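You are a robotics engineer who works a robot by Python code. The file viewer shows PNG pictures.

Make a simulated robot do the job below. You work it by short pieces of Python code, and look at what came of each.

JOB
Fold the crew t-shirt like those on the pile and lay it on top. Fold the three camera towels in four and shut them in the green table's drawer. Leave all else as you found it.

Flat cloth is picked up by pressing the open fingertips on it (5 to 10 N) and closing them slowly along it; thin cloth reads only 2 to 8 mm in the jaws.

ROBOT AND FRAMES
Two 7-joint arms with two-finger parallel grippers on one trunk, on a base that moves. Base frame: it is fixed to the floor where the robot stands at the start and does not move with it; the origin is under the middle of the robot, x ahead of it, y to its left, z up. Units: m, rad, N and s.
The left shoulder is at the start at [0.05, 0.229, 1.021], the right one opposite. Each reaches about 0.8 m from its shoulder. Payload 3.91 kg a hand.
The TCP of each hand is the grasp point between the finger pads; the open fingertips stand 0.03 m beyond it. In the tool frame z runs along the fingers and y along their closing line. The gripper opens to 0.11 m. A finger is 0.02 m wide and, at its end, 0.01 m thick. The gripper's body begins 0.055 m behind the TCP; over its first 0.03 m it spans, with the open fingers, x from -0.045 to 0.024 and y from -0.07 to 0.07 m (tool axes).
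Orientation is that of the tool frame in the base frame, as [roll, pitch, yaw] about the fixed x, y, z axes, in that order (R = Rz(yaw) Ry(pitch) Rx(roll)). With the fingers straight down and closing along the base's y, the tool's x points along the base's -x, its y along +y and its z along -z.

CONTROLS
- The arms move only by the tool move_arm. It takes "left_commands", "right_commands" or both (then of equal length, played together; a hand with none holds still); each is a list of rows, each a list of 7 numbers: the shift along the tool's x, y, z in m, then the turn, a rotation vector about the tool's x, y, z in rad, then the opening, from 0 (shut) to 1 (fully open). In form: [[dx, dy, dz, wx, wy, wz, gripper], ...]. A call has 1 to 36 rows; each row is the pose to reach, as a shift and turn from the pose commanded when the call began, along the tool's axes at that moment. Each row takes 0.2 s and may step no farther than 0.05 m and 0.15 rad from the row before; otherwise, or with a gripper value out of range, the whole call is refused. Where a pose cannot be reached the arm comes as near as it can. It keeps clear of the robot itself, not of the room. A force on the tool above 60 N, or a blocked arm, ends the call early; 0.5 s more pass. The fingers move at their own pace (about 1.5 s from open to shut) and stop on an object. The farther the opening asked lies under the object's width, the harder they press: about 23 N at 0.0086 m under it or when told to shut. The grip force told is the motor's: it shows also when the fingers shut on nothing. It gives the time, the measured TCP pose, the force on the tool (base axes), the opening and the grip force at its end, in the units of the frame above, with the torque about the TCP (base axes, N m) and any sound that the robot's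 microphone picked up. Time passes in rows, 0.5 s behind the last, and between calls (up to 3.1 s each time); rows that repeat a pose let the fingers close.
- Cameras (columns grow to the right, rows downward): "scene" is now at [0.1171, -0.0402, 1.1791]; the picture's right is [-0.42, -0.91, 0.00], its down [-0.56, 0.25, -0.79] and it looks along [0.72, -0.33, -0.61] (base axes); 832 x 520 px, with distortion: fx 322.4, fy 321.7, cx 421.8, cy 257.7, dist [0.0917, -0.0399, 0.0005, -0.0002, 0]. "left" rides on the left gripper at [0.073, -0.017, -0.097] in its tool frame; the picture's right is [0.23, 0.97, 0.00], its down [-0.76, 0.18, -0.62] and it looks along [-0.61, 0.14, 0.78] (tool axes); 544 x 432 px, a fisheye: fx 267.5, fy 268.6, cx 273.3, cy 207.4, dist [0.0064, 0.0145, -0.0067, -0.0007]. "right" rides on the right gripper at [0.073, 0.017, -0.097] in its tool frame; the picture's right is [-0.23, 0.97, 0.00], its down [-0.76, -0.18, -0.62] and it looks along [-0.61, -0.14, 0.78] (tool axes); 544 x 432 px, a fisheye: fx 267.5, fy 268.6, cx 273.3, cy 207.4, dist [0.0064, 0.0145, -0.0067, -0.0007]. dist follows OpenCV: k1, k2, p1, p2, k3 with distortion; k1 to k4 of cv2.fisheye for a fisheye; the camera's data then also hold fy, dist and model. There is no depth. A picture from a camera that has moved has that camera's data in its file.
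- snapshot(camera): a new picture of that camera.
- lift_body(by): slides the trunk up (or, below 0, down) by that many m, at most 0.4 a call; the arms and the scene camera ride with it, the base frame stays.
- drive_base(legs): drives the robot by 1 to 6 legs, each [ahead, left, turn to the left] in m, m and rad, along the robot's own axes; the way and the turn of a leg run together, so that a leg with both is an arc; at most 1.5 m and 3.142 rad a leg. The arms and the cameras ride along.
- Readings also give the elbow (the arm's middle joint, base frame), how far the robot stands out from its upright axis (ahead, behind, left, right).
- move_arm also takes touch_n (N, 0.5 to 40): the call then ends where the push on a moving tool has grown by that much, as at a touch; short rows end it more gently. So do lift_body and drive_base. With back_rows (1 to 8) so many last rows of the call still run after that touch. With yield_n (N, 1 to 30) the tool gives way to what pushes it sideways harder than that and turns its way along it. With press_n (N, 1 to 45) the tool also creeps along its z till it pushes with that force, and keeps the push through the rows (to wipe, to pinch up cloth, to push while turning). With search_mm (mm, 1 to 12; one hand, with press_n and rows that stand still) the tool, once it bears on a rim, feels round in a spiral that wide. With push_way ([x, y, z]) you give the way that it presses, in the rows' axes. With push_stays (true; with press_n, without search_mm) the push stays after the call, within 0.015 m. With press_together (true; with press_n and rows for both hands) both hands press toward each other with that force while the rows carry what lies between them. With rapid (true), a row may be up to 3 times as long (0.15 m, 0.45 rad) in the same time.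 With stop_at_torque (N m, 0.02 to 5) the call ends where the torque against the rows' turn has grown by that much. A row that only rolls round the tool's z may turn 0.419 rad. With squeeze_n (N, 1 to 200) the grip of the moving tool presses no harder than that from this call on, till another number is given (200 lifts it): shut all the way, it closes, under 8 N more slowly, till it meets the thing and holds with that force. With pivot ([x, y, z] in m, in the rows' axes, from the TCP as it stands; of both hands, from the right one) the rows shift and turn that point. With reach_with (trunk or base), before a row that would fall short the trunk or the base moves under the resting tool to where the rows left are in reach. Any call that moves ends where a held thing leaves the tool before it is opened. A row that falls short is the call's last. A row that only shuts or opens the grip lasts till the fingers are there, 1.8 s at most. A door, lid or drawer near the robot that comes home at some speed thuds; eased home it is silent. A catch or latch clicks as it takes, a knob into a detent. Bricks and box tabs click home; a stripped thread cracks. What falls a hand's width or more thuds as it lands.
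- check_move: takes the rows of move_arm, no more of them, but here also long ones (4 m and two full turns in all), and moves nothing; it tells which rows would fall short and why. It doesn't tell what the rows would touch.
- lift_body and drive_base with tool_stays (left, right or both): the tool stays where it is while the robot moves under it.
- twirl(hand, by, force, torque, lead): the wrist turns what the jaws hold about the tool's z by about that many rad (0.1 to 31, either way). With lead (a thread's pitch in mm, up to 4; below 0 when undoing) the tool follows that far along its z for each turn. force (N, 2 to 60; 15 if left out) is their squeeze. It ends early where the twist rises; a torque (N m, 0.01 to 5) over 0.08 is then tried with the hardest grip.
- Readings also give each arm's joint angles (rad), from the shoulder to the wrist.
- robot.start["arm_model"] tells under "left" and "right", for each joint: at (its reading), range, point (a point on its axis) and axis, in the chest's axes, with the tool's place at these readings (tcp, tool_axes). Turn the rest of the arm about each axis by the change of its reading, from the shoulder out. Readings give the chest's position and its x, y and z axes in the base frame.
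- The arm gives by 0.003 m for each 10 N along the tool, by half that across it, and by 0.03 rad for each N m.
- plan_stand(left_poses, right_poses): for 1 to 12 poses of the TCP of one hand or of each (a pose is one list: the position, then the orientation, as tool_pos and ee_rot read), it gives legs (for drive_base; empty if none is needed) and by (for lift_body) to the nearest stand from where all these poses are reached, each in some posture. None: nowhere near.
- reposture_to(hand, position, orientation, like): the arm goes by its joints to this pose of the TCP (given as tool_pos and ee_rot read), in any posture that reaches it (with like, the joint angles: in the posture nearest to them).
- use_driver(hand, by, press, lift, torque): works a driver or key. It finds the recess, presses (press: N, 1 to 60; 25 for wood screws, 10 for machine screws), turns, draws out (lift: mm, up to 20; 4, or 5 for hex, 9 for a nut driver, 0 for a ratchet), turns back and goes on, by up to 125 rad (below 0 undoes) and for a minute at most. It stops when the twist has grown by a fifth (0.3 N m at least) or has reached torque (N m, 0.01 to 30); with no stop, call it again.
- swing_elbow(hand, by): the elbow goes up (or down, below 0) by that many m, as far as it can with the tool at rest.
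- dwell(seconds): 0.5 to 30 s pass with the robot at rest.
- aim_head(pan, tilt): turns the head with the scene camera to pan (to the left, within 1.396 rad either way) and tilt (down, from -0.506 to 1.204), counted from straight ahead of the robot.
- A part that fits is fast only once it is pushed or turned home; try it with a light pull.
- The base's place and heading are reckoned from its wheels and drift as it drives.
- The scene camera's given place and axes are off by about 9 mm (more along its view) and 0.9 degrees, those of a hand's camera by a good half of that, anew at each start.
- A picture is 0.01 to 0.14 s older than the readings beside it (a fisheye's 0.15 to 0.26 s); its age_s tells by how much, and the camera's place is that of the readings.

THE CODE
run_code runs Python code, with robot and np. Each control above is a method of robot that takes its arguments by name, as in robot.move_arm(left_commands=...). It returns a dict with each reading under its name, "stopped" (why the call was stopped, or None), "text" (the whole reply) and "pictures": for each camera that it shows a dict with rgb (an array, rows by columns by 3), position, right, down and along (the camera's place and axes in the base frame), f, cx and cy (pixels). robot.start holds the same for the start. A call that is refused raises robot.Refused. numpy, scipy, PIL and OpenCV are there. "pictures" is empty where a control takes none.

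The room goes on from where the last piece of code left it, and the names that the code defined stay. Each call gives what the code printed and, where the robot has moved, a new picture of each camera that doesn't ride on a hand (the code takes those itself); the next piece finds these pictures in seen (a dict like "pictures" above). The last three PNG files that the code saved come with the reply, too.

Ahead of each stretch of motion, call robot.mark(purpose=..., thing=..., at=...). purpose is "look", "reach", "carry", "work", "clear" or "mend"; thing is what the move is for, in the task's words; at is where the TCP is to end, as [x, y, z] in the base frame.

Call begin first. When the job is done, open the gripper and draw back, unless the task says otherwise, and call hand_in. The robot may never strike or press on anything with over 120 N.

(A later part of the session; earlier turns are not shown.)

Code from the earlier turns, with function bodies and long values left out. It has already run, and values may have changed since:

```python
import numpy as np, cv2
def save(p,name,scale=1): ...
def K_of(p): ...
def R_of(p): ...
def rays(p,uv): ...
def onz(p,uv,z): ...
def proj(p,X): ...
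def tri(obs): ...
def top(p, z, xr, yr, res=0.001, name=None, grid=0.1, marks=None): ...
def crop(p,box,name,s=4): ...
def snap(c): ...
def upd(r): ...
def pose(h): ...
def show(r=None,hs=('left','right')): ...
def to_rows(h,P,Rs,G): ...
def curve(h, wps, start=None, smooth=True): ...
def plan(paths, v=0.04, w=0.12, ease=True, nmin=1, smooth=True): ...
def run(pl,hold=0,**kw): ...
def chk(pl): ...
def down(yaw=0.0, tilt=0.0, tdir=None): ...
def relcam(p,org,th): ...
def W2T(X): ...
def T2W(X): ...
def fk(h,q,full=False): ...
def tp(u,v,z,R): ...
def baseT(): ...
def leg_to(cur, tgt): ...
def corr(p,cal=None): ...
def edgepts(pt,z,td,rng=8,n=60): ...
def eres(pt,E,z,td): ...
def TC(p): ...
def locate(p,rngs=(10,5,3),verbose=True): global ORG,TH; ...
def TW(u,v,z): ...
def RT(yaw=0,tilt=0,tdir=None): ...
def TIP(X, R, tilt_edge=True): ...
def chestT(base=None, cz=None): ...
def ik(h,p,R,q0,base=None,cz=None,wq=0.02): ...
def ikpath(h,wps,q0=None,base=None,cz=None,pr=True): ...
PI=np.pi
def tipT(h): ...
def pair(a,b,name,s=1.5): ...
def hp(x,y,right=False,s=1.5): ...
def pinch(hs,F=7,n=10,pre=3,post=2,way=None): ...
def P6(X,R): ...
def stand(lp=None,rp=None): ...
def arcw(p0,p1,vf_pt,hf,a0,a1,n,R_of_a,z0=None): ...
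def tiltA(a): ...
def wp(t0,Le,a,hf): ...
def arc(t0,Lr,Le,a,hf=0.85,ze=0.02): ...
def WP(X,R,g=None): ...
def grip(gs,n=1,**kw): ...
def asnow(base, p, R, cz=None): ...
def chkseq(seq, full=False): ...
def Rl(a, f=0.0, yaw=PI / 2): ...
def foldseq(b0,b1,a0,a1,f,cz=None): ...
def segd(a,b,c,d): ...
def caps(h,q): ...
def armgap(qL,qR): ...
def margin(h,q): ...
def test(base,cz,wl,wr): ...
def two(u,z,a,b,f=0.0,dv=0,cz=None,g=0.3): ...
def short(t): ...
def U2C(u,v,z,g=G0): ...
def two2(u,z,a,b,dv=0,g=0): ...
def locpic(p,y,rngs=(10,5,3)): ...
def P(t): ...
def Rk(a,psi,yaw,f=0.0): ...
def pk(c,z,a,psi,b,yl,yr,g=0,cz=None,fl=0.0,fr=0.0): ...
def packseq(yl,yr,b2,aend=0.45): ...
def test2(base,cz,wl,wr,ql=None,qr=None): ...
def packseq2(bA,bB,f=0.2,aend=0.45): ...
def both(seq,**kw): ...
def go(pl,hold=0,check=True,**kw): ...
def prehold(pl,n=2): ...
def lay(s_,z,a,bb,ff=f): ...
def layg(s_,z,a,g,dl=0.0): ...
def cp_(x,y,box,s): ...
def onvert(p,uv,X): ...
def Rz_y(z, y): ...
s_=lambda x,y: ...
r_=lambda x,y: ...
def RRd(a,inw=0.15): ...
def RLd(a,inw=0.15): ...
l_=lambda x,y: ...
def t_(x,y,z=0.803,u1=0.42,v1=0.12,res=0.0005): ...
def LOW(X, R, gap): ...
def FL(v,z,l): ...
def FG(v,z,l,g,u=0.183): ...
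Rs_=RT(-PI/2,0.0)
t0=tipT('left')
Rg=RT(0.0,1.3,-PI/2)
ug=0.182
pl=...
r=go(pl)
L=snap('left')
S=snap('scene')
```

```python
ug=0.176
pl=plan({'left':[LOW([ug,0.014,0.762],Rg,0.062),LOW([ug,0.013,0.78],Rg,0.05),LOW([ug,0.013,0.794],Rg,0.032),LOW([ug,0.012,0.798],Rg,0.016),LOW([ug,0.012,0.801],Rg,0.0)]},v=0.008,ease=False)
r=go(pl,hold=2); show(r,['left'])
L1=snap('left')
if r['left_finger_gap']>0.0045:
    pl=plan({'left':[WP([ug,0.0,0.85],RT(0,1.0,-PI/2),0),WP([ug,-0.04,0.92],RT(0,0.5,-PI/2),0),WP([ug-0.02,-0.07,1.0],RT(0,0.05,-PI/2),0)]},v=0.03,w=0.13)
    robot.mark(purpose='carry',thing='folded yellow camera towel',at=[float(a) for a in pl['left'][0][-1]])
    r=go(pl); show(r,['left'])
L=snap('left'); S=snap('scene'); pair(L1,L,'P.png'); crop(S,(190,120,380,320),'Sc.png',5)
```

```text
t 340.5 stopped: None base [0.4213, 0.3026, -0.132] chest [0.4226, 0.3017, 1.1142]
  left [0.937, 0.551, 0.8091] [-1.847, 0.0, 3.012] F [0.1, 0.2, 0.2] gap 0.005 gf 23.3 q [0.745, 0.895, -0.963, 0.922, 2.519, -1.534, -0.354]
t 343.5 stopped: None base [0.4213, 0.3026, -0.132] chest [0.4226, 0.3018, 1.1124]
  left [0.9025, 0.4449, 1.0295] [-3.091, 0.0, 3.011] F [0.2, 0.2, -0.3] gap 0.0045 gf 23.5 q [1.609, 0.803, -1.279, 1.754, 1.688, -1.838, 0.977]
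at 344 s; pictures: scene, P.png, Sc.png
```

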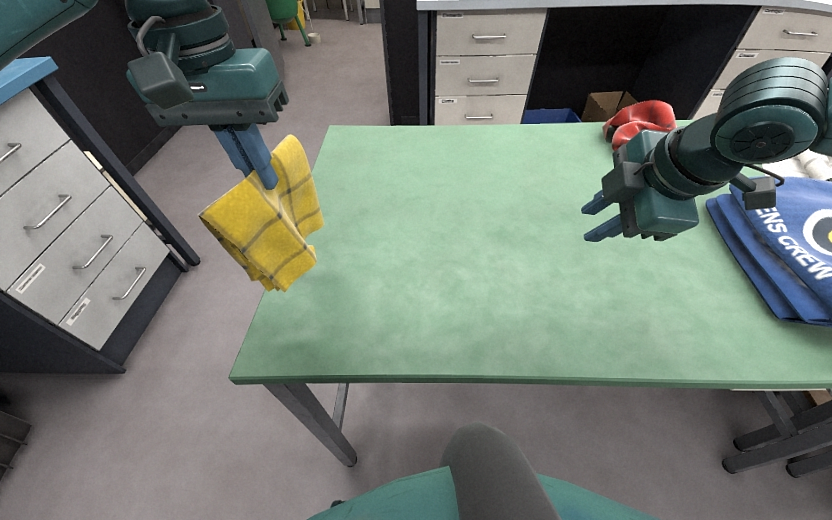

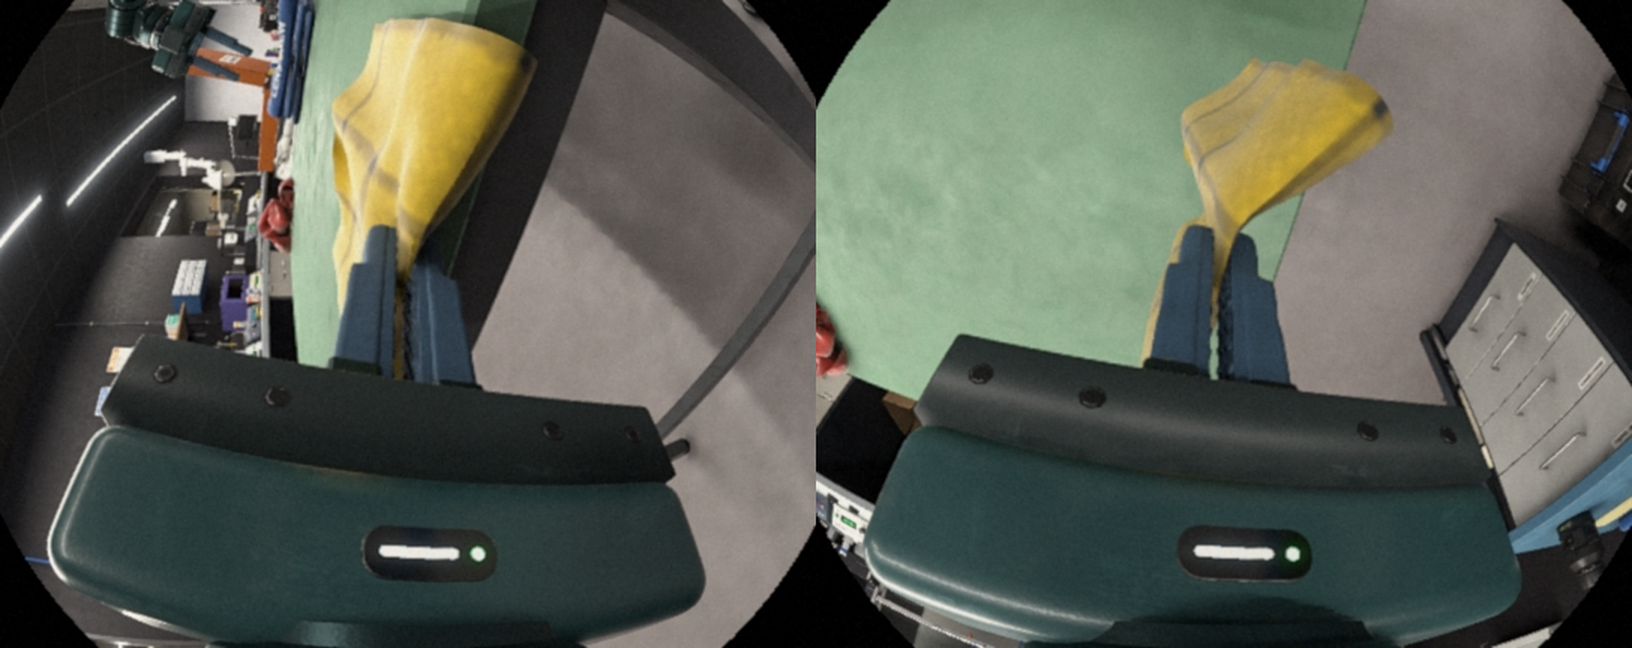

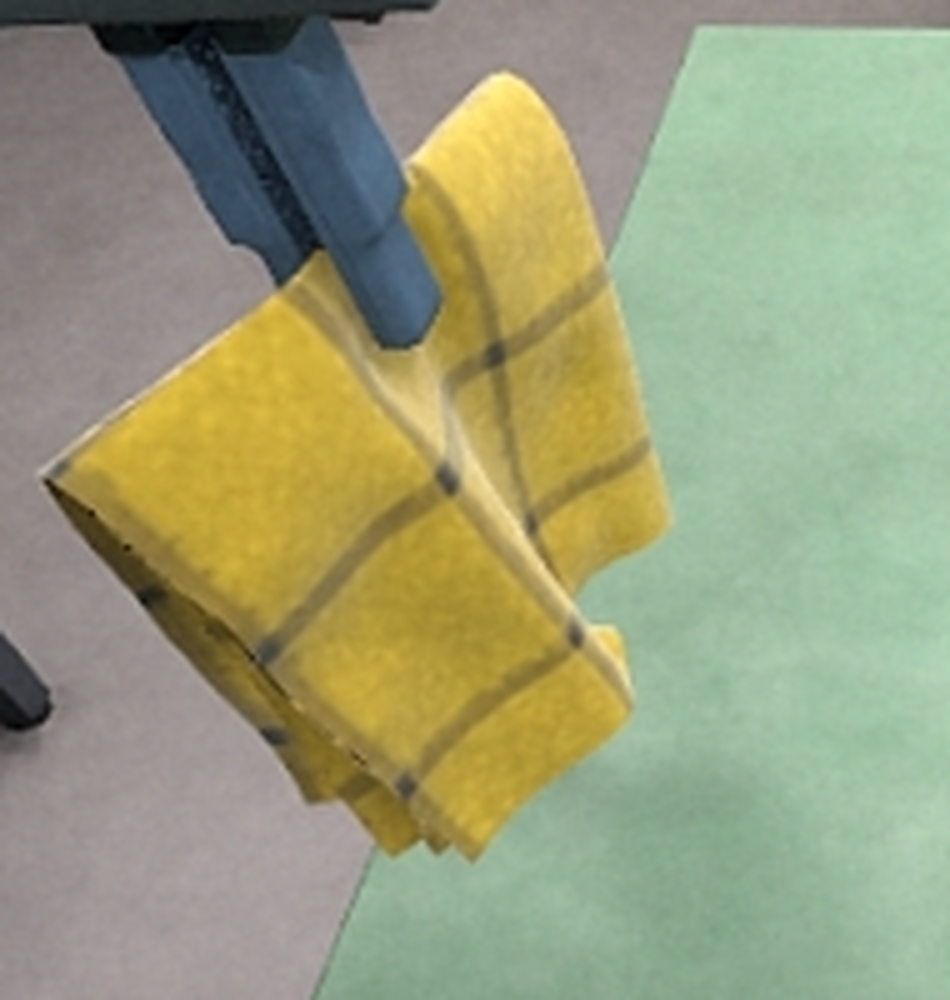

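```python
robot.mark(purpose='look',thing="green table's drawer",at=[float(a) for a in pose('right')[0]])
r=upd(robot.aim_head(pan=-1.15,tilt=0.62))
S=snap('scene'); save(S,'S.png',2)
```

```text
at 345 s; pictures: scene, S.png
```

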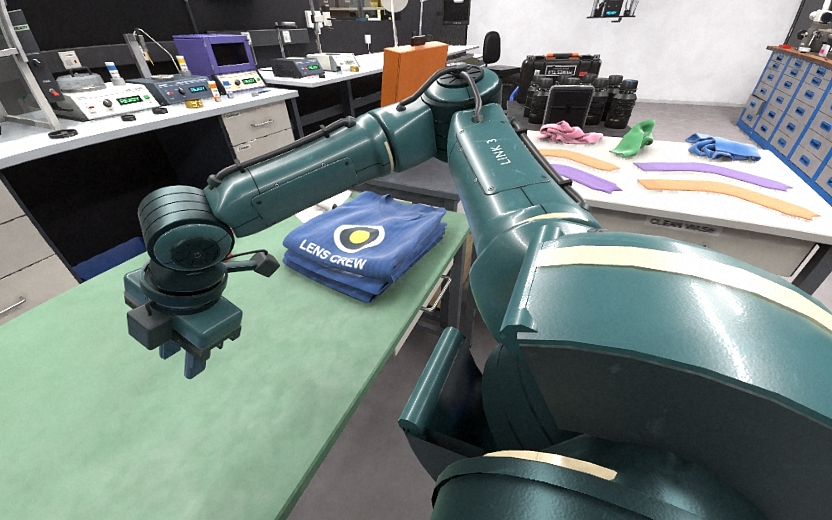

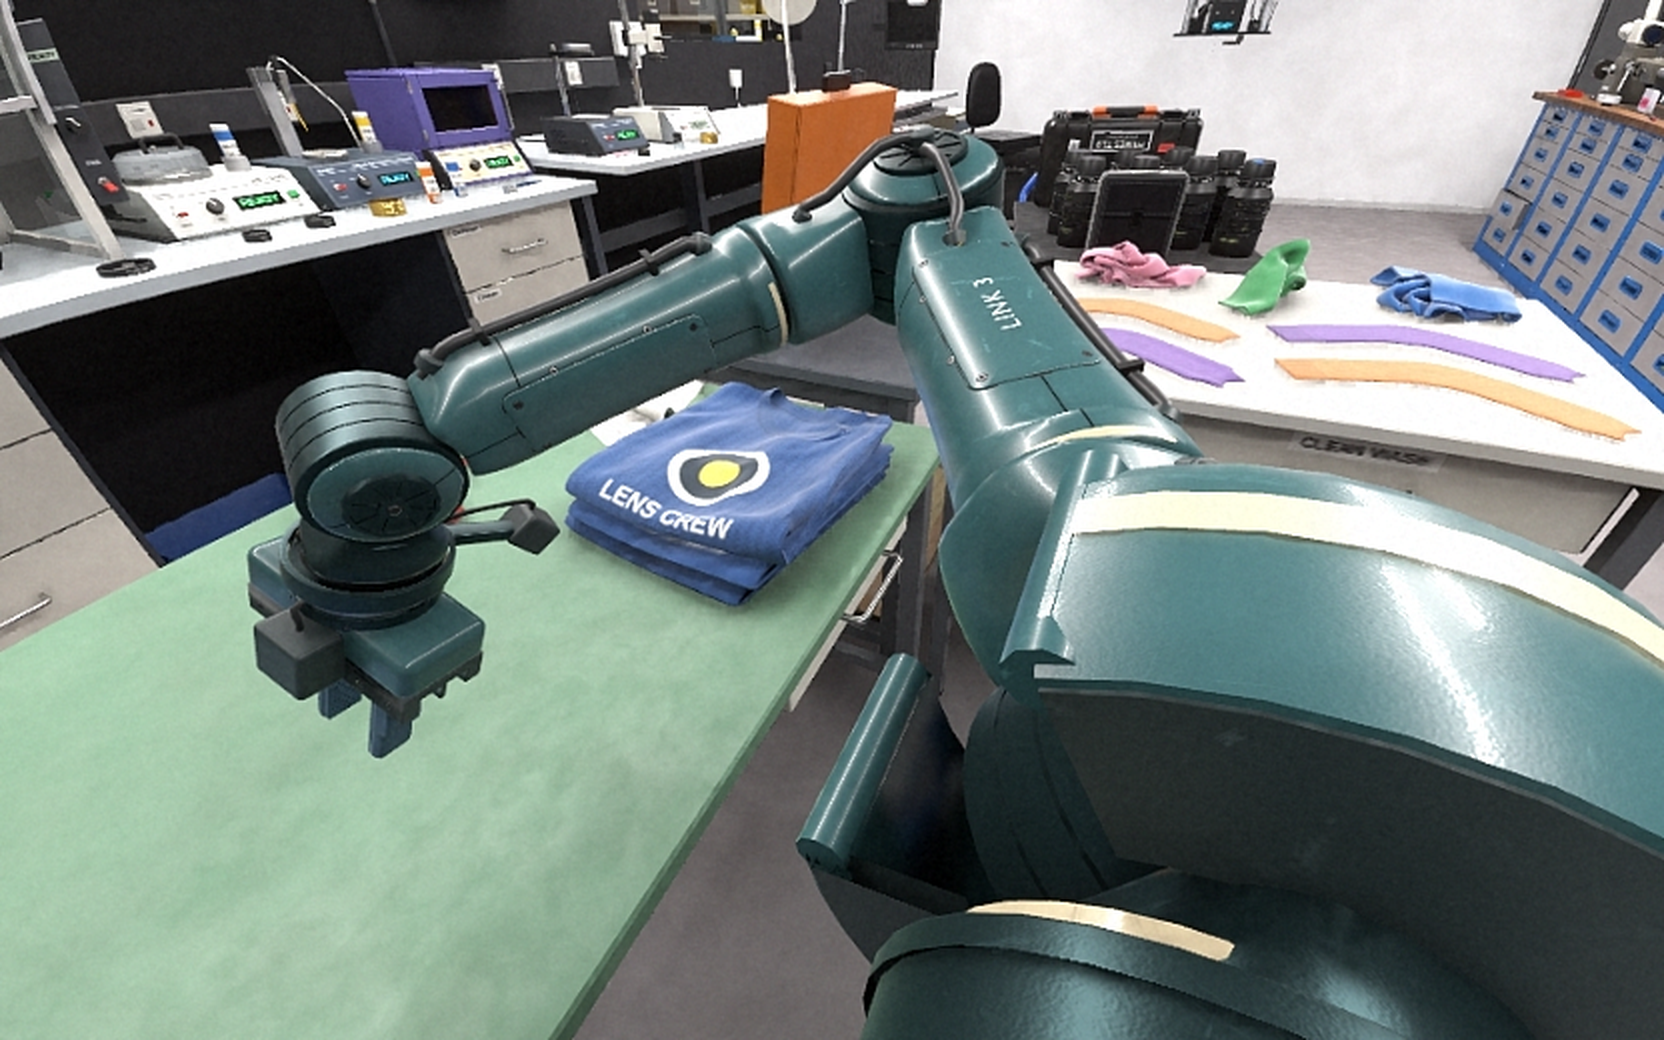

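```python
for b in [(-0.58,-0.80,-0.45),(-0.60,-0.85,-0.3),(-0.62,-0.90,-0.2),(-0.62,-0.80,-0.5),(-0.60,-0.95,0)]:
  for cz in (1.11,1.03):
    sR=[(b,cz,None,WP([u,v,z],RRd(l,0),0.3)) for u,v,z,l in [(-0.10,-1.0,0.85,0.7),(-0.05,-0.985,0.71,1.2),(0.02,-0.985,0.684,1.2),(-0.12,-0.985,0.684,1.2),(-0.26,-0.985,0.684,1.2),(-0.30,-0.985,0.70,1.2),(-0.28,-1.2,0.90,0.6)]]
    sL=[(b,cz,WP([-0.12,v,z],RT(0,l,-PI/2),0),None) for v,z,l in [(-0.95,0.95,0),(-1.06,0.78,0.1),(-1.0,0.71,0.45),(-0.955,0.66,0.75),(-0.925,0.66,0.65)]]
    print(b,cz,short(chkseq(sR)),'//',short(chkseq(sL)))
```

```text
(-0.58, -0.8, -0.45) 1.11 every row is in reach // every row is in reach
(-0.58, -0.8, -0.45) 1.03 right : row 7 (row 7: joint 4 at its end (1 is at the shoulder) // every row is in reach
(-0.6, -0.85, -0.3) 1.11 right : row 6, 7 (row 6: the arm would meet the robot's body // every row is in reach
(-0.6, -0.85, -0.3) 1.03 right : row 6, 7 (row 6: the arm would meet the robot's body // every row is in reach
(-0.62, -0.9, -0.2) 1.11 right : row 6, 7 (row 6: the arm would meet the robot's body // every row is in reach
(-0.62, -0.9, -0.2) 1.03 right : row 6, 7 (row 6: the arm would meet the robot's body // every row is in reach
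(-0.62, -0.8, -0.5) 1.11 every row is in reach // every row is in reach
(-0.62, -0.8, -0.5) 1.03 every row is in reach // every row is in reach
(-0.6, -0.95, 0) 1.11 right : row 5, 6, 7 (row 5: the arm would meet the robot's body // every row is in reach
(-0.6, -0.95, 0) 1.03 right : row 5, 6, 7 (row 5: the arm would meet the robot's body // every row is in reach
at 345 s; pictures: scene
```

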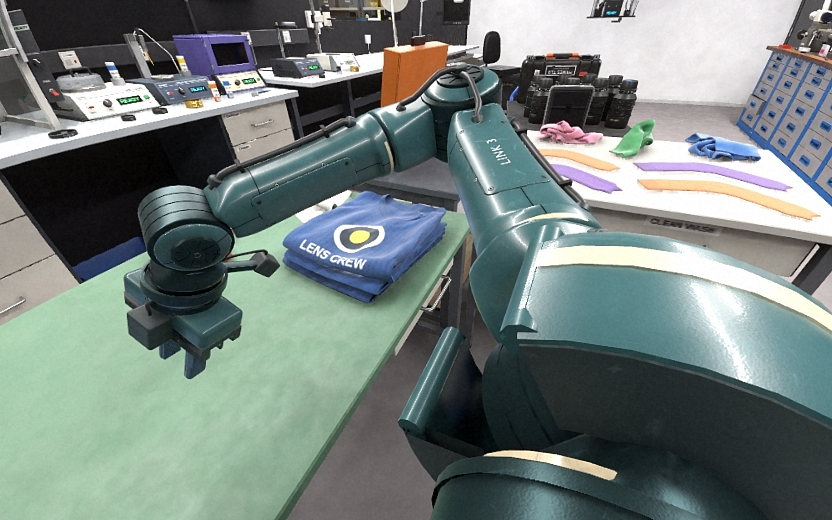

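```python
robot.mark(purpose='carry',thing='folded yellow camera towel, to the drawer',at=[float(a) for a in T2W([-0.11,-0.835,1.03])])
r=upd(robot.aim_head(pan=0.25,tilt=0.85))
r=upd(robot.drive_base(legs=[leg_to(baseT(),(-0.61,-0.80,-0.50))])); print(r['stopped'])
S=snap('scene'); locate(S,(16,8,4,3)); save(S,'S.png',2); print(tipT('left'),tipT('right'))
```

```text
None
edges [0, 37, 36, 42] res 0.38 baseT [-0.609 -0.795 -0.52 ] -> [-0.604 -0.8   -0.499]
[-0.10261876 -0.84255733  0.99963839] [-0.28625496 -1.23142995  0.91028322]
at 353 s; pictures: scene, S.png
```

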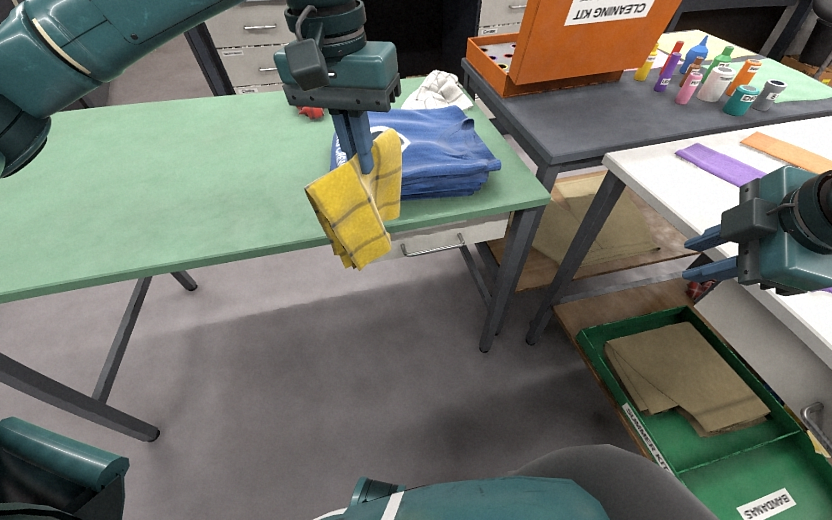

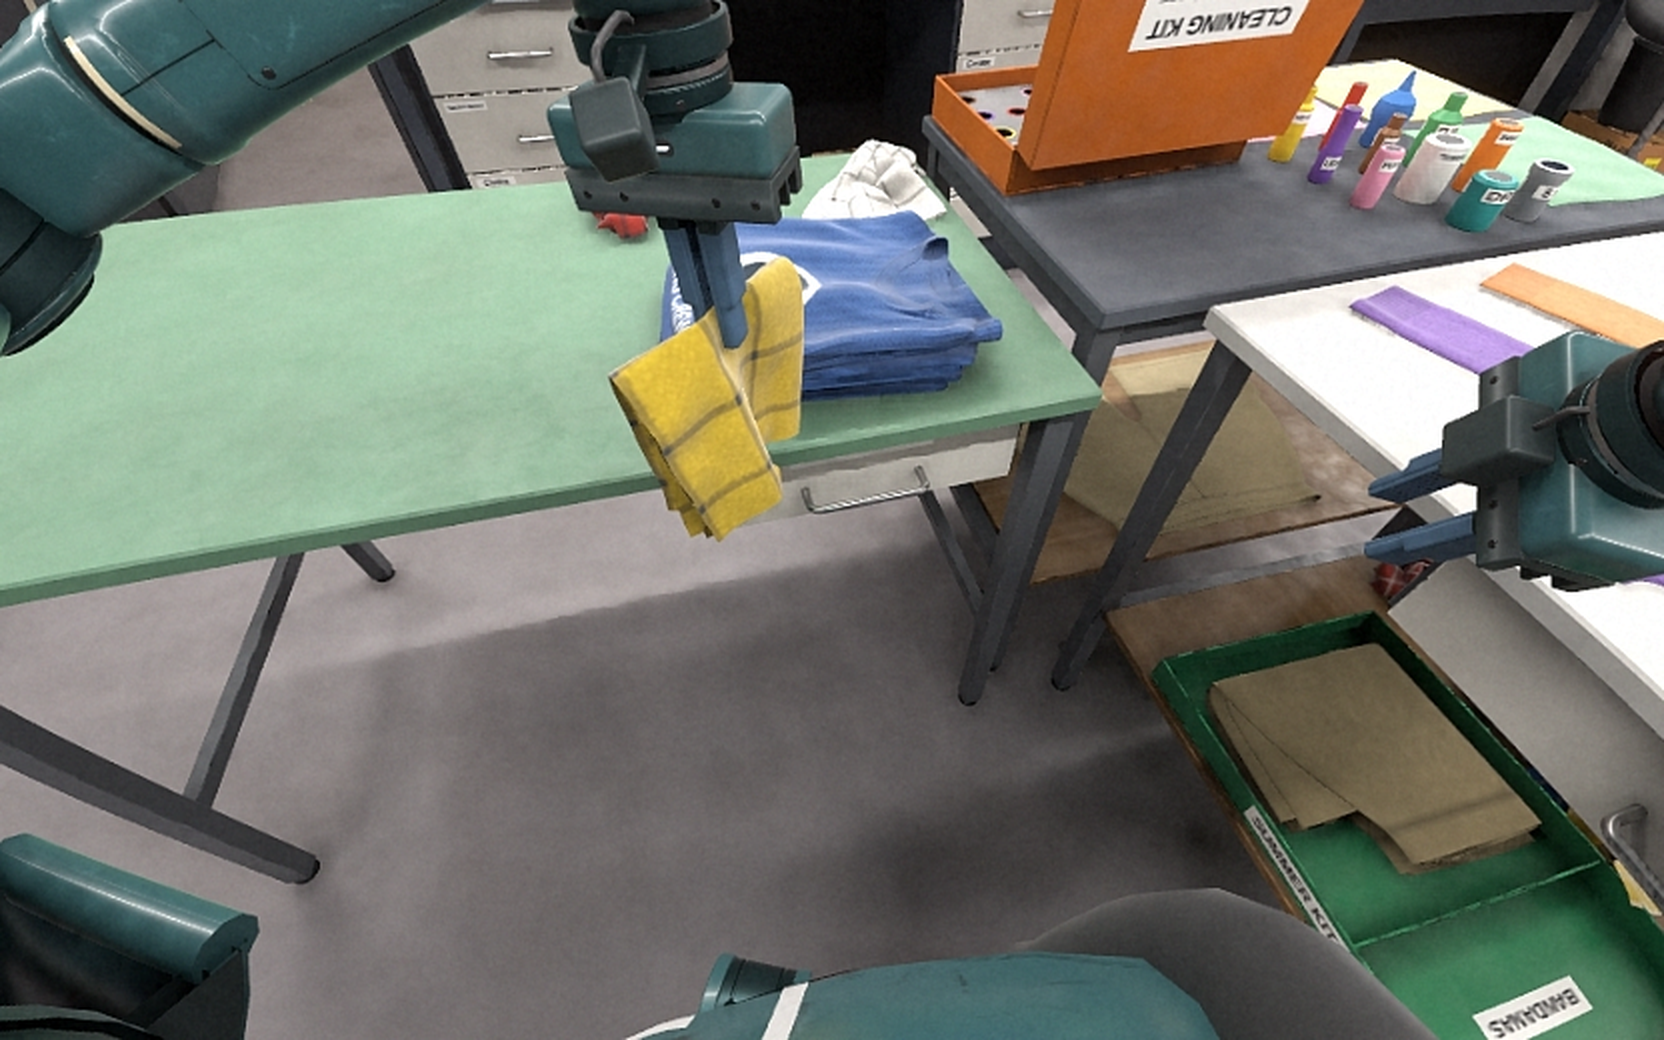

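```python
Rh=RRd(1.25,0)
pl=plan({'right':[WP([-0.20,-1.08,0.79],RT(PI/2-0.2,0.9,0.0),0.38),WP([-0.11,-0.995,0.72],Rh,0.42),WP([-0.055,-0.985,0.70],Rh,0.42)]},v=0.04,w=0.14)
robot.mark(purpose='reach',thing="green table's drawer, handle",at=[float(a) for a in TIP([0.021,-0.985,0.684],Rh)])
r=go(pl); show(r,['right'])
R=snap('right'); S2=snap('scene'); save(R,'R.png',2); crop(S,(370,200,530,280),'Sc.png',6)
```

```text
t 355.7 stopped: None base [0.0506, -0.1765, -0.65] chest [0.053, -0.1801, 1.1124]
  right [0.5376, -0.4367, 0.7093] [-1.888, 0.002, -1.721] F [0.2, -0.3, 0.0] gap 0.0473 gf 0.2 q [1.014, 0.072, -1.984, 1.166, -0.543, -0.796, 0.518]
at 356 s; pictures: scene, R.png, Sc.png
```

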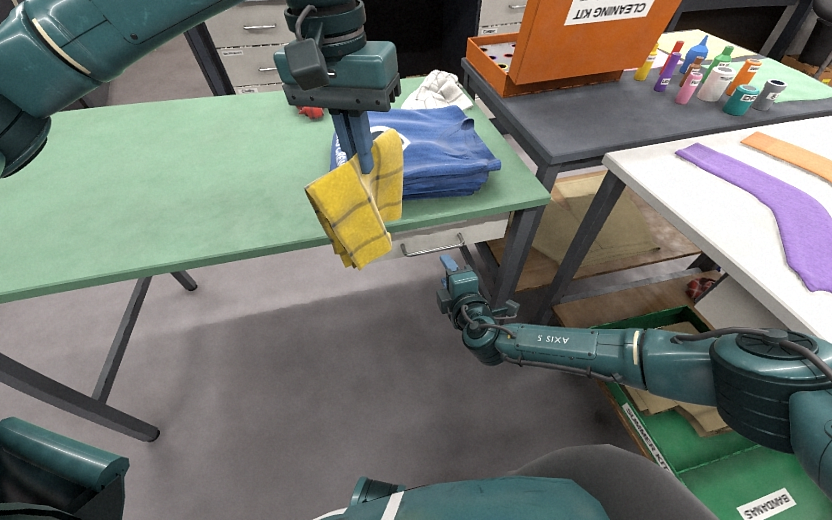

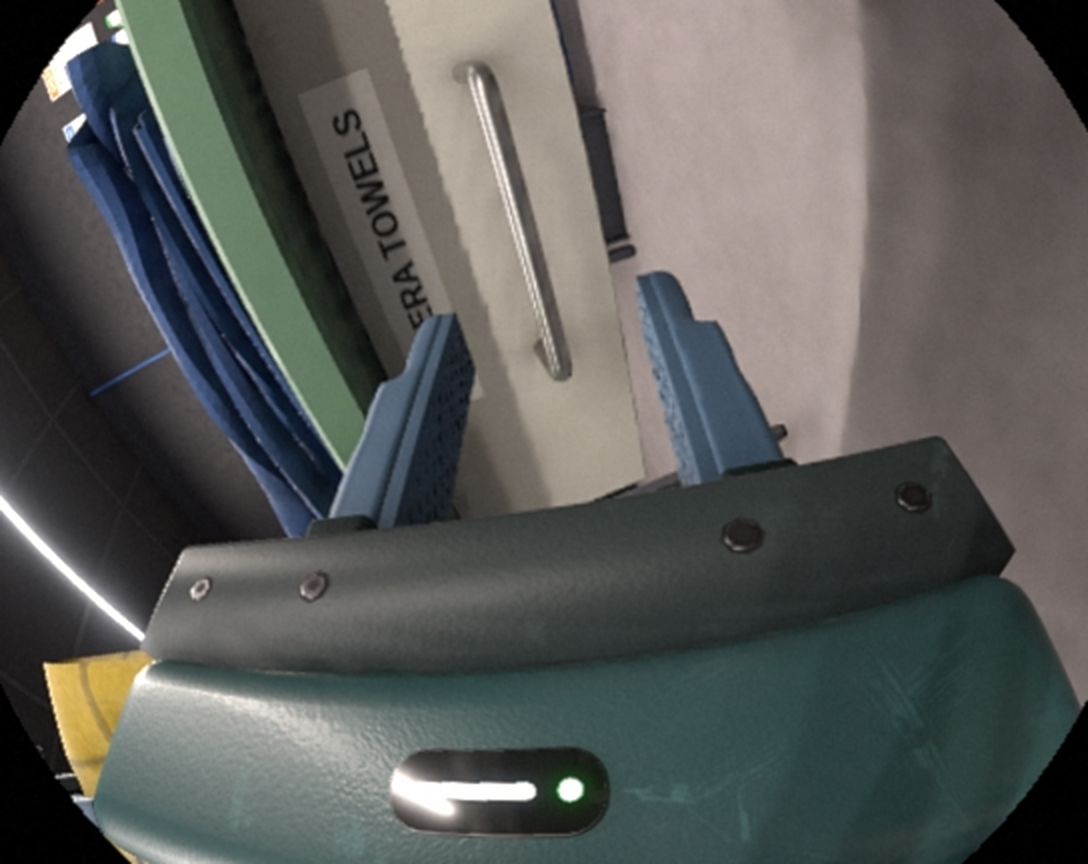

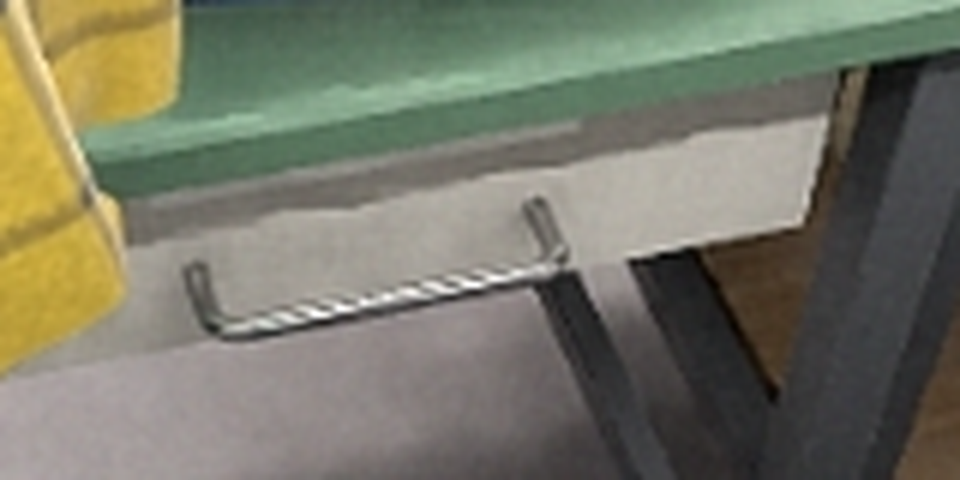

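```python
bS=(370,200,530,280)
s_=lambda x,y:(TC(S),cp_(x,y,bS,6)); r_=lambda x,y:(TC(R),((x+.5)/2-.5,(y+.5)/2-.5))
for n,o in {'barR':[s_(556,262),r_(478,72)],'barL':[s_(218,330),r_(559,370)],'footR':[s_(535,205),r_(463,73)],'footL':[s_(194,267),r_(541,347)]}.items():
    X,e=tri(o); print(n,X.round(3),np.round(e,4))
pR=TC(R); o=pR['position']
for uv in [(645,480),(600,230),(550,0),(478,72),(559,370),(300,200),(240,30)]:
    d=rays(pR,[r_(*uv)[1]])[0]; print(uv,[(o+d*(u-o[0])/d[0]).round(3) for u in (0.0,0.01,0.04)])
print(proj(TC(S2),[tipT('right')]))
```

```text
barR [ 0.019 -1.054  0.684] [0.0019 0.0019]
barL [ 0.022 -0.918  0.681] [0.0044 0.0044]
footR [ 0.051 -1.056  0.683] [0.0015 0.0015]
footL [ 0.055 -0.915  0.682] [0.0029 0.0029]
(645, 480) [array([ 0.   , -0.855,  0.659]), array([ 0.01 , -0.844,  0.656]), array([ 0.04 , -0.81 ,  0.645])]
(600, 230) [array([ 0.   , -0.989,  0.659]), array([ 0.01 , -0.985,  0.656]), array([ 0.04 , -0.974,  0.645])]
(550, 0) [array([ 0.   , -1.075,  0.658]), array([ 0.01 , -1.075,  0.655]), array([ 0.04 , -1.078,  0.644])]
(478, 72) [array([ 0.   , -1.056,  0.688]), array([ 0.01 , -1.056,  0.686]), array([ 0.04 , -1.056,  0.68 ])]
(559, 370) [array([ 0.   , -0.937,  0.688]), array([ 0.01 , -0.93 ,  0.686]), array([ 0.04 , -0.91 ,  0.681])]
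(300, 200) [array([ 0.   , -1.036,  0.756]), array([ 0.01 , -1.035,  0.757]), array([ 0.04 , -1.031,  0.763])]
(240, 30) [array([ 0.   , -1.096,  0.754]), array([ 0.01 , -1.098,  0.756]), array([ 0.04 , -1.105,  0.761])]
[[443.80684758 267.12232493]]
at 356 s; pictures: none, as the robot has not moved
```

```python
pl=plan({'right':[WP([0.0,-0.986,0.689],Rh,0.32),WP([0.034,-0.986,0.680],Rh,0.30)]},v=0.02)
r=go(pl); r=grip({'right':0.0}); show(r,['right'])
if r['right_finger_gap']>0.005:
    t0=tipT('right'); H0=t0.copy()
    pl=plan({'right':[WP(t0+[-0.20,0,0],pose('right')[1],0)]},v=0.016)
    robot.mark(purpose='work',thing="green table's drawer: pull open",at=[float(a) for a in pl['right'][0][-1]])
    r=go(pl,yield_n=6); show(r,['right']); print(tipT('right'))
S=snap('scene'); save(S,'S.png',2)
```

```text
Traceback (most recent call last):
  File "code114", line 3, in <module>
    r=go(pl); r=grip({'right':0.0}); show(r,['right'])
  File "code61", line 6, in go
    if not t.startswith('every'): raise RuntimeError(t)
                                  ^^^^^^^^^^^^^^^^^^^^^
RuntimeError: right hand would fall short: row 6 (row 6: the arm would meet the robot's body; short by 0.003 m and 0.0 rad; the last pose is in reach with the trunk moved by -0.1 m; with reach_with the robot looks for a place from which the rows are in reach)
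at 356 s; pictures: scene
```

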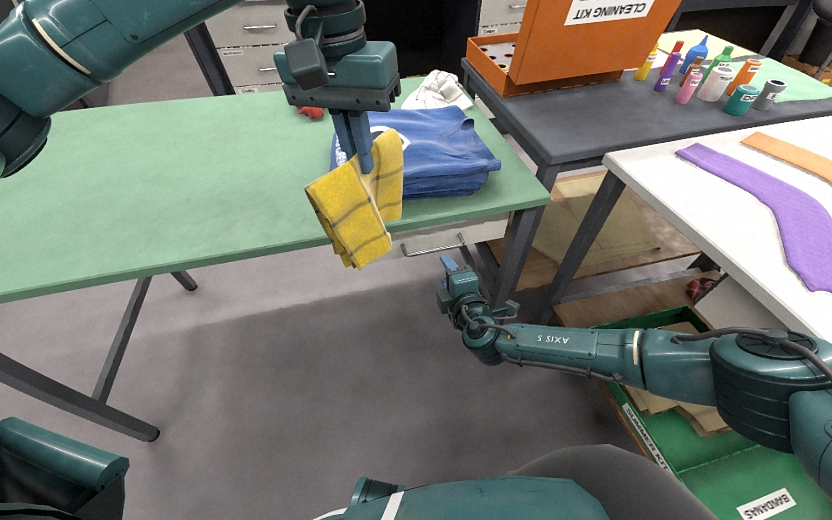

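```python
pl=plan({'right':[WP([0.0,-1.008,0.689],Rh,0.32),WP([0.034,-1.011,0.680],Rh,0.30)]},v=0.02)
r=go(pl); r=grip({'right':0.0}); show(r,['right'])
if r['right_finger_gap']>0.005:
    t0=tipT('right'); H0=t0.copy()
    pl=plan({'right':[WP(t0+[-0.20,0,0],pose('right')[1],0)]},v=0.016)
    robot.mark(purpose='work',thing="green table's drawer: pull open",at=[float(a) for a in pl['right'][0][-1]])
    r=go(pl,yield_n=6); show(r,['right']); print(tipT('right'))
S=snap('scene'); save(S,'S.png',2)
```

```text
t 358.3 stopped: None base [0.0506, -0.1764, -0.65] chest [0.0526, -0.18, 1.1124]
  right [0.6217, -0.4763, 0.6915] [-1.892, -0.005, -1.721] F [0.3, 0.3, 3.8] gap 0.0097 gf 22.8 q [0.913, -0.33, -1.998, 0.211, -1.058, -0.351, 1.161]
t 361.5 stopped: None base [0.0506, -0.1765, -0.65] chest [0.0538, -0.1801, 1.1123]
  right [0.4286, -0.4469, 0.6902] [-1.894, -0.007, -1.723] F [12.0, -0.5, -3.6] gap 0.0097 gf 23.0 q [0.857, 0.365, -1.918, 1.529, -0.731, -0.929, 0.417]
[-0.16135669 -1.01115209  0.68067205]
at 362 s; pictures: scene, S.png
```

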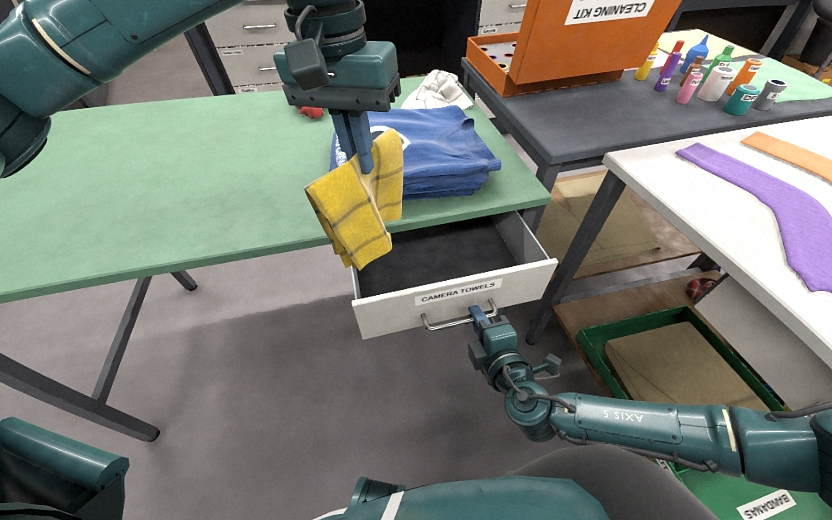

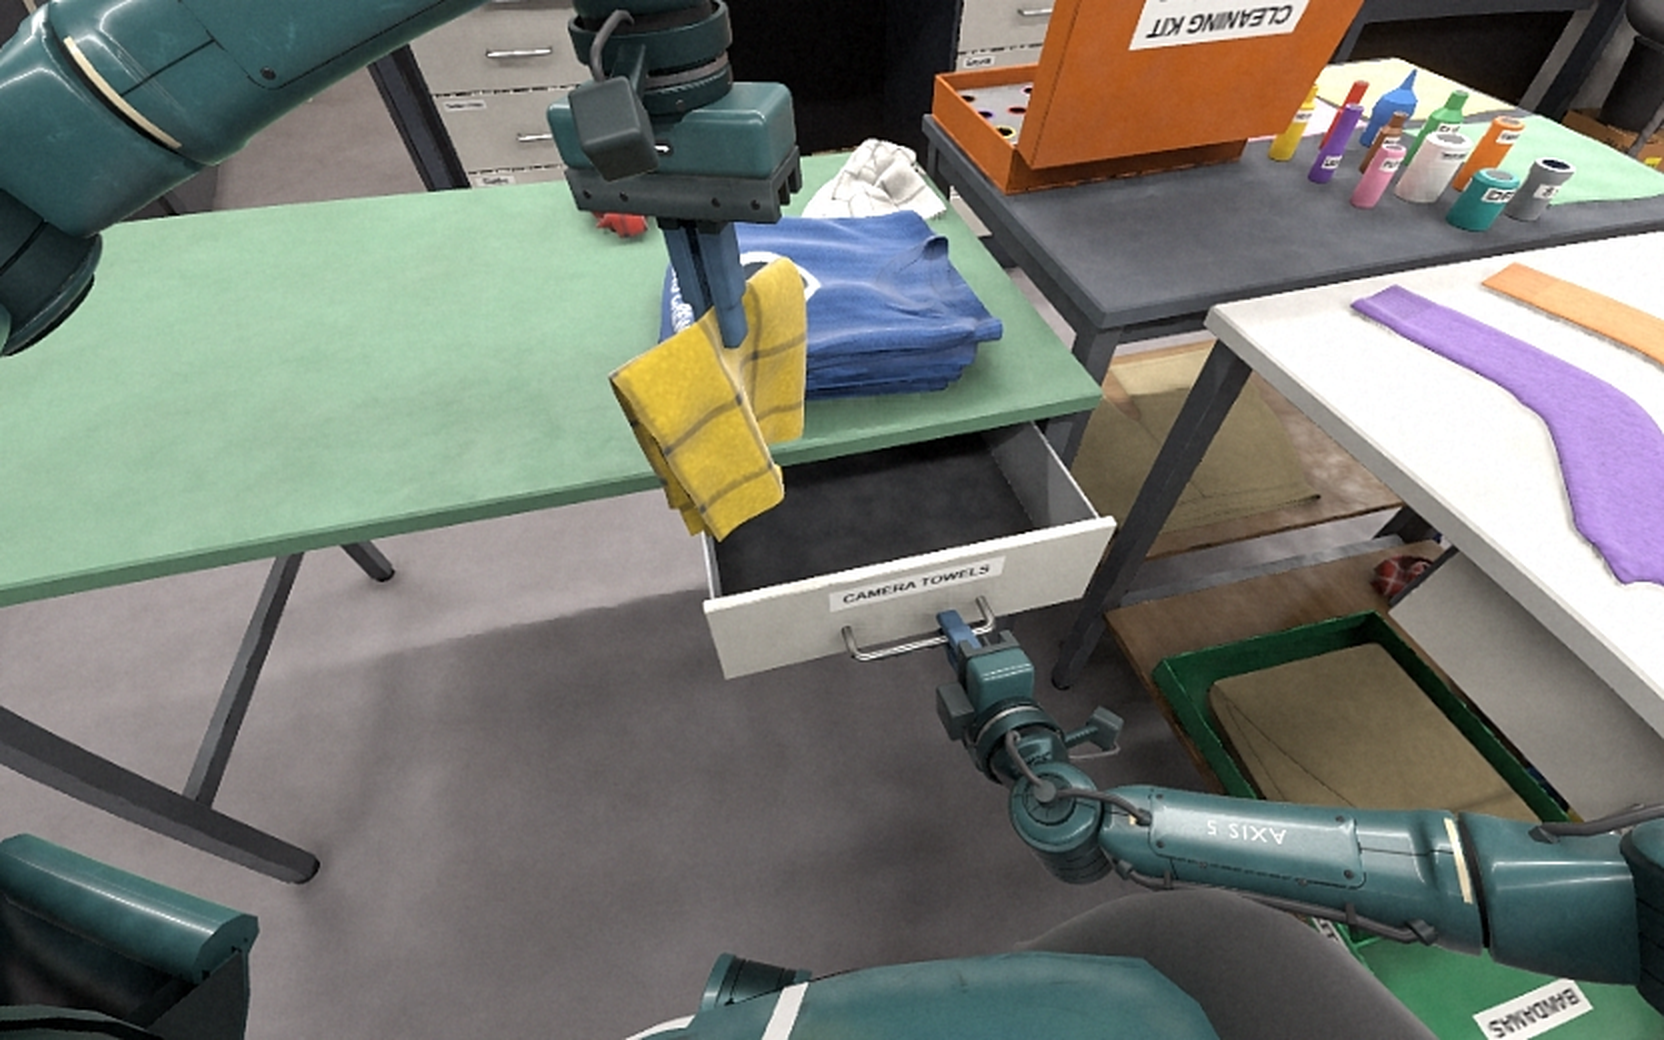

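```python
t0=tipT('right')
pl=plan({'right':[WP(t0+[-0.105,0,0.001],pose('right')[1],0)]},v=0.012)
robot.mark(purpose='work',thing="green table's drawer: pull open",at=[float(a) for a in pl['right'][0][-1]])
r=go(pl,touch_n=12); show(r,['right']); print(tipT('right'))
S=snap('scene'); L=snap('left'); save(S,'S.png',2); save(L,'L.png',2)
```

```text
t 366.2 stopped: None base [0.0506, -0.1764, -0.65] chest [0.0539, -0.18, 1.1118]
  right [0.3245, -0.4307, 0.6905] [-1.894, -0.008, -1.721] F [12.4, 0.8, -6.1] gap 0.0097 gf 23.5 q [0.766, 0.553, -2.014, 1.808, -0.881, -1.108, 0.4]
[-0.26670877 -1.01071267  0.68097213]
at 366 s; pictures: scene, S.png, L.png
```

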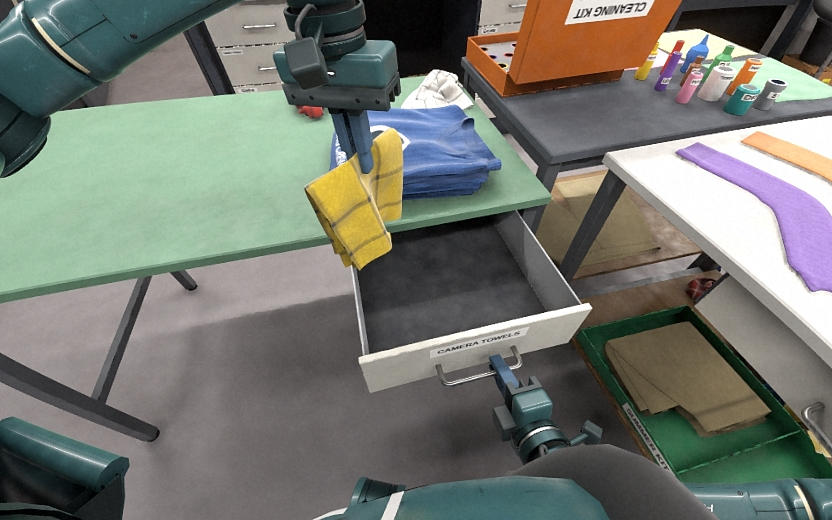

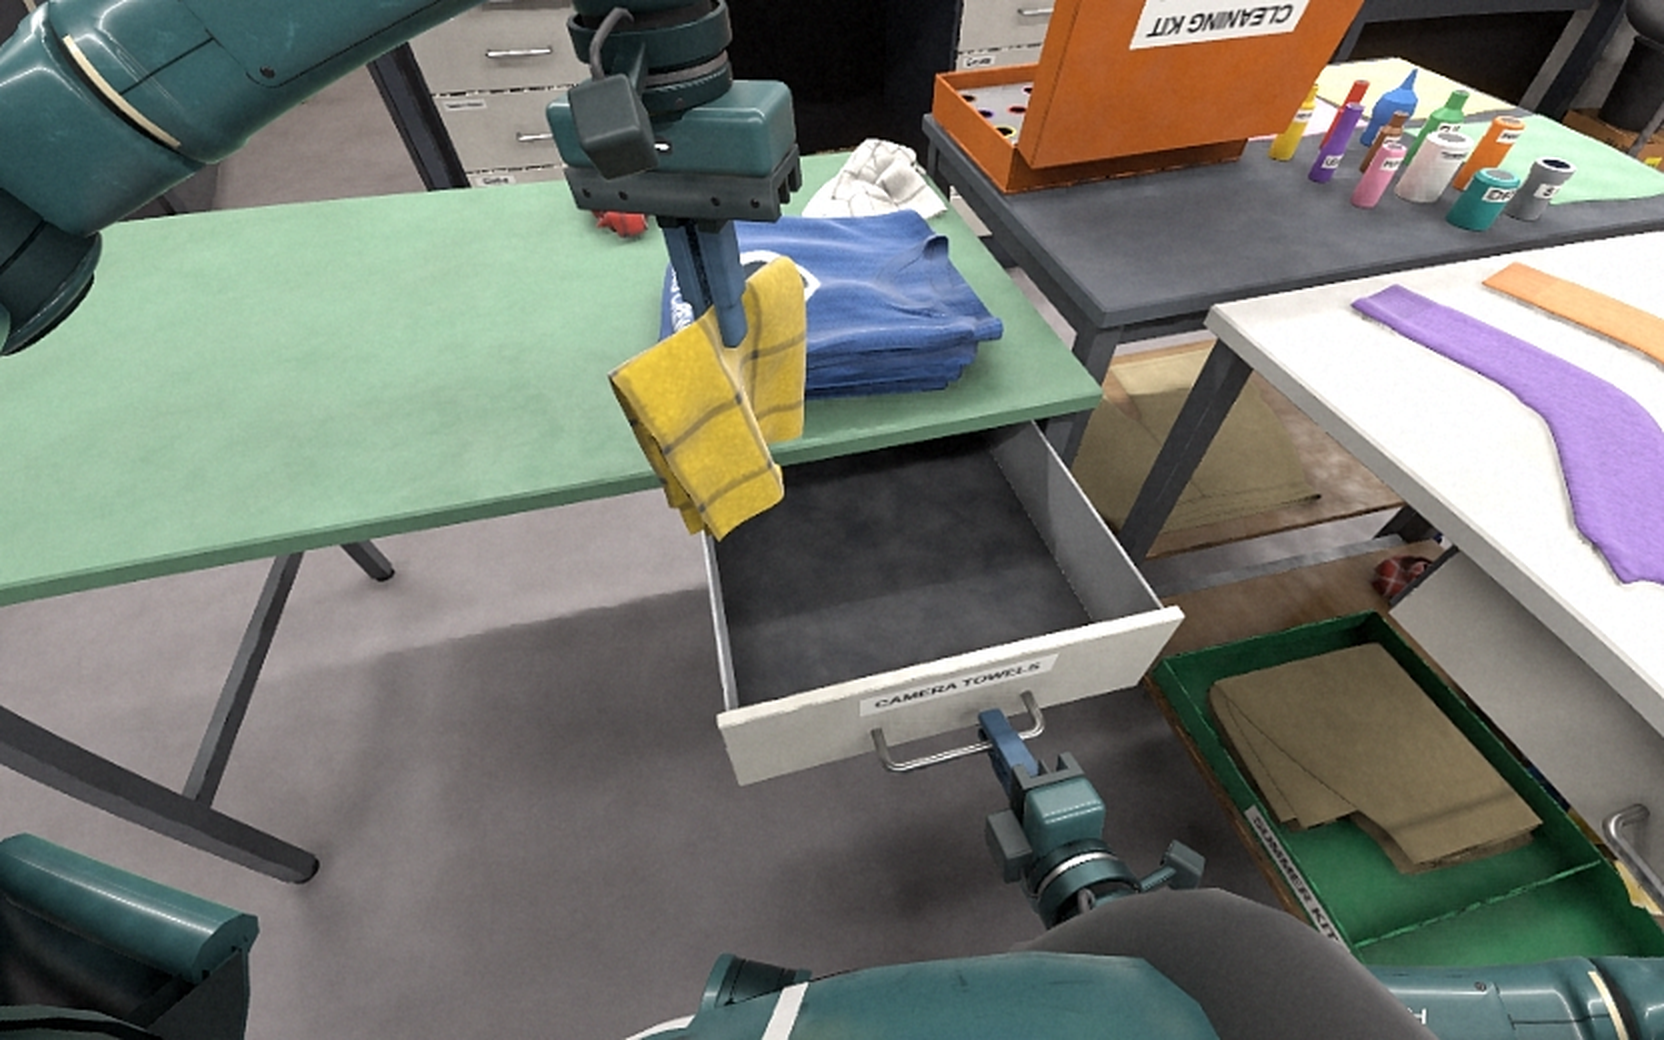

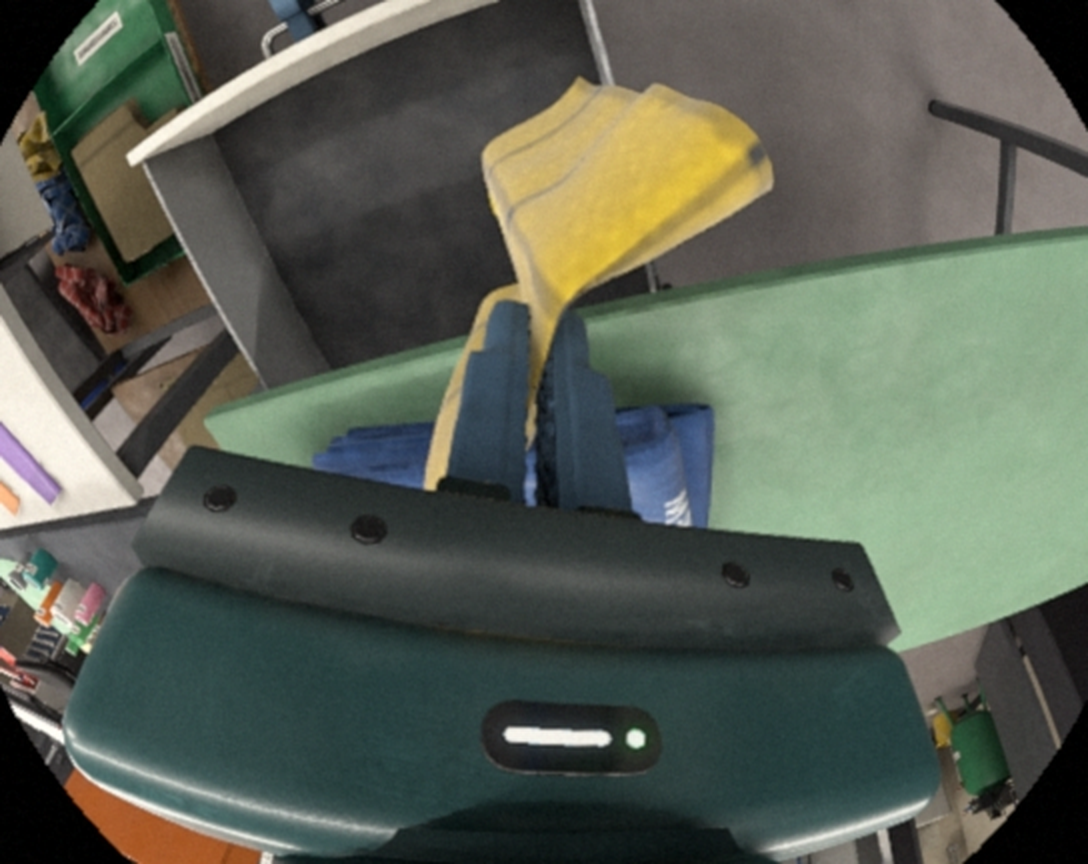

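```python
h2=lambda x,y:((x+.5)/2-.5,(y+.5)/2-.5)
s_=lambda x,y:(TC(S),h2(x,y)); l_=lambda x,y:(TC(L),h2(x,y))
for n,o in {'frontR top inner':[s_(1176,607),l_(132,165)],'frontR top outer':[s_(1184,616),l_(127,156)],'wallR top front':[s_(1163,607),l_(144,165)]}.items():
    X,e=tri(o); print(n,X.round(3),np.round(e,4))
pS=TC(S); pL=TC(L)
for z in (0.76,0.75,0.74):
    print(z,'S',onz(pS,[h2(1033,422),h2(1163,607),h2(705,535),h2(733,707),h2(718,714),h2(1176,607)],z)[:,:2].round(3).tolist(),'L',onz(pL,[h2(144,165),h2(265,387),h2(584,0),h2(655,290)],z)[:,:2].round(3).tolist())
for z in (0.66,0.65,0.64,0.63):
    print(z,'S',onz(pS,[h2(990,450),h2(1094,622)],z)[:,:2].round(3).tolist(),'L',onz(pL,[h2(212,135),h2(332,368)],z)[:,:2].round(3).tolist())
```

```text
frontR top inner [-0.236 -1.189  0.753] [0.0005 0.0005]
frontR top outer [-0.246 -1.19   0.753] [0.0006 0.0006]
wallR top front [-0.231 -1.182  0.746] [0.0009 0.0009]
0.76 S [[0.015, -1.17], [-0.237, -1.173], [-0.059, -0.797], [-0.239, -0.801], [-0.241, -0.789], [-0.24, -1.184]] L [[-0.228, -1.168], [0.006, -1.164], [-0.208, -0.802], [0.004, -0.8]]
0.75 S [[0.025, -1.177], [-0.232, -1.18], [-0.05, -0.796], [-0.234, -0.8], [-0.237, -0.788], [-0.235, -1.191]] L [[-0.23, -1.177], [0.011, -1.173], [-0.209, -0.802], [0.009, -0.8]]
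0.74 S [[0.035, -1.184], [-0.227, -1.187], [-0.041, -0.795], [-0.229, -0.799], [-0.232, -0.787], [-0.23, -1.198]] L [[-0.232, -1.187], [0.016, -1.182], [-0.21, -0.802], [0.013, -0.799]]
0.66 S [[0.079, -1.163], [-0.188, -1.167]] L [[-0.231, -1.162], [0.054, -1.154]]
0.65 S [[0.089, -1.169], [-0.183, -1.172]] L [[-0.232, -1.17], [0.059, -1.161]]
0.64 S [[0.098, -1.175], [-0.178, -1.178]] L [[-0.233, -1.177], [0.063, -1.168]]
0.63 S [[0.108, -1.18], [-0.173, -1.184]] L [[-0.234, -1.184], [0.068, -1.175]]
at 366 s; pictures: none, as the robot has not moved
```

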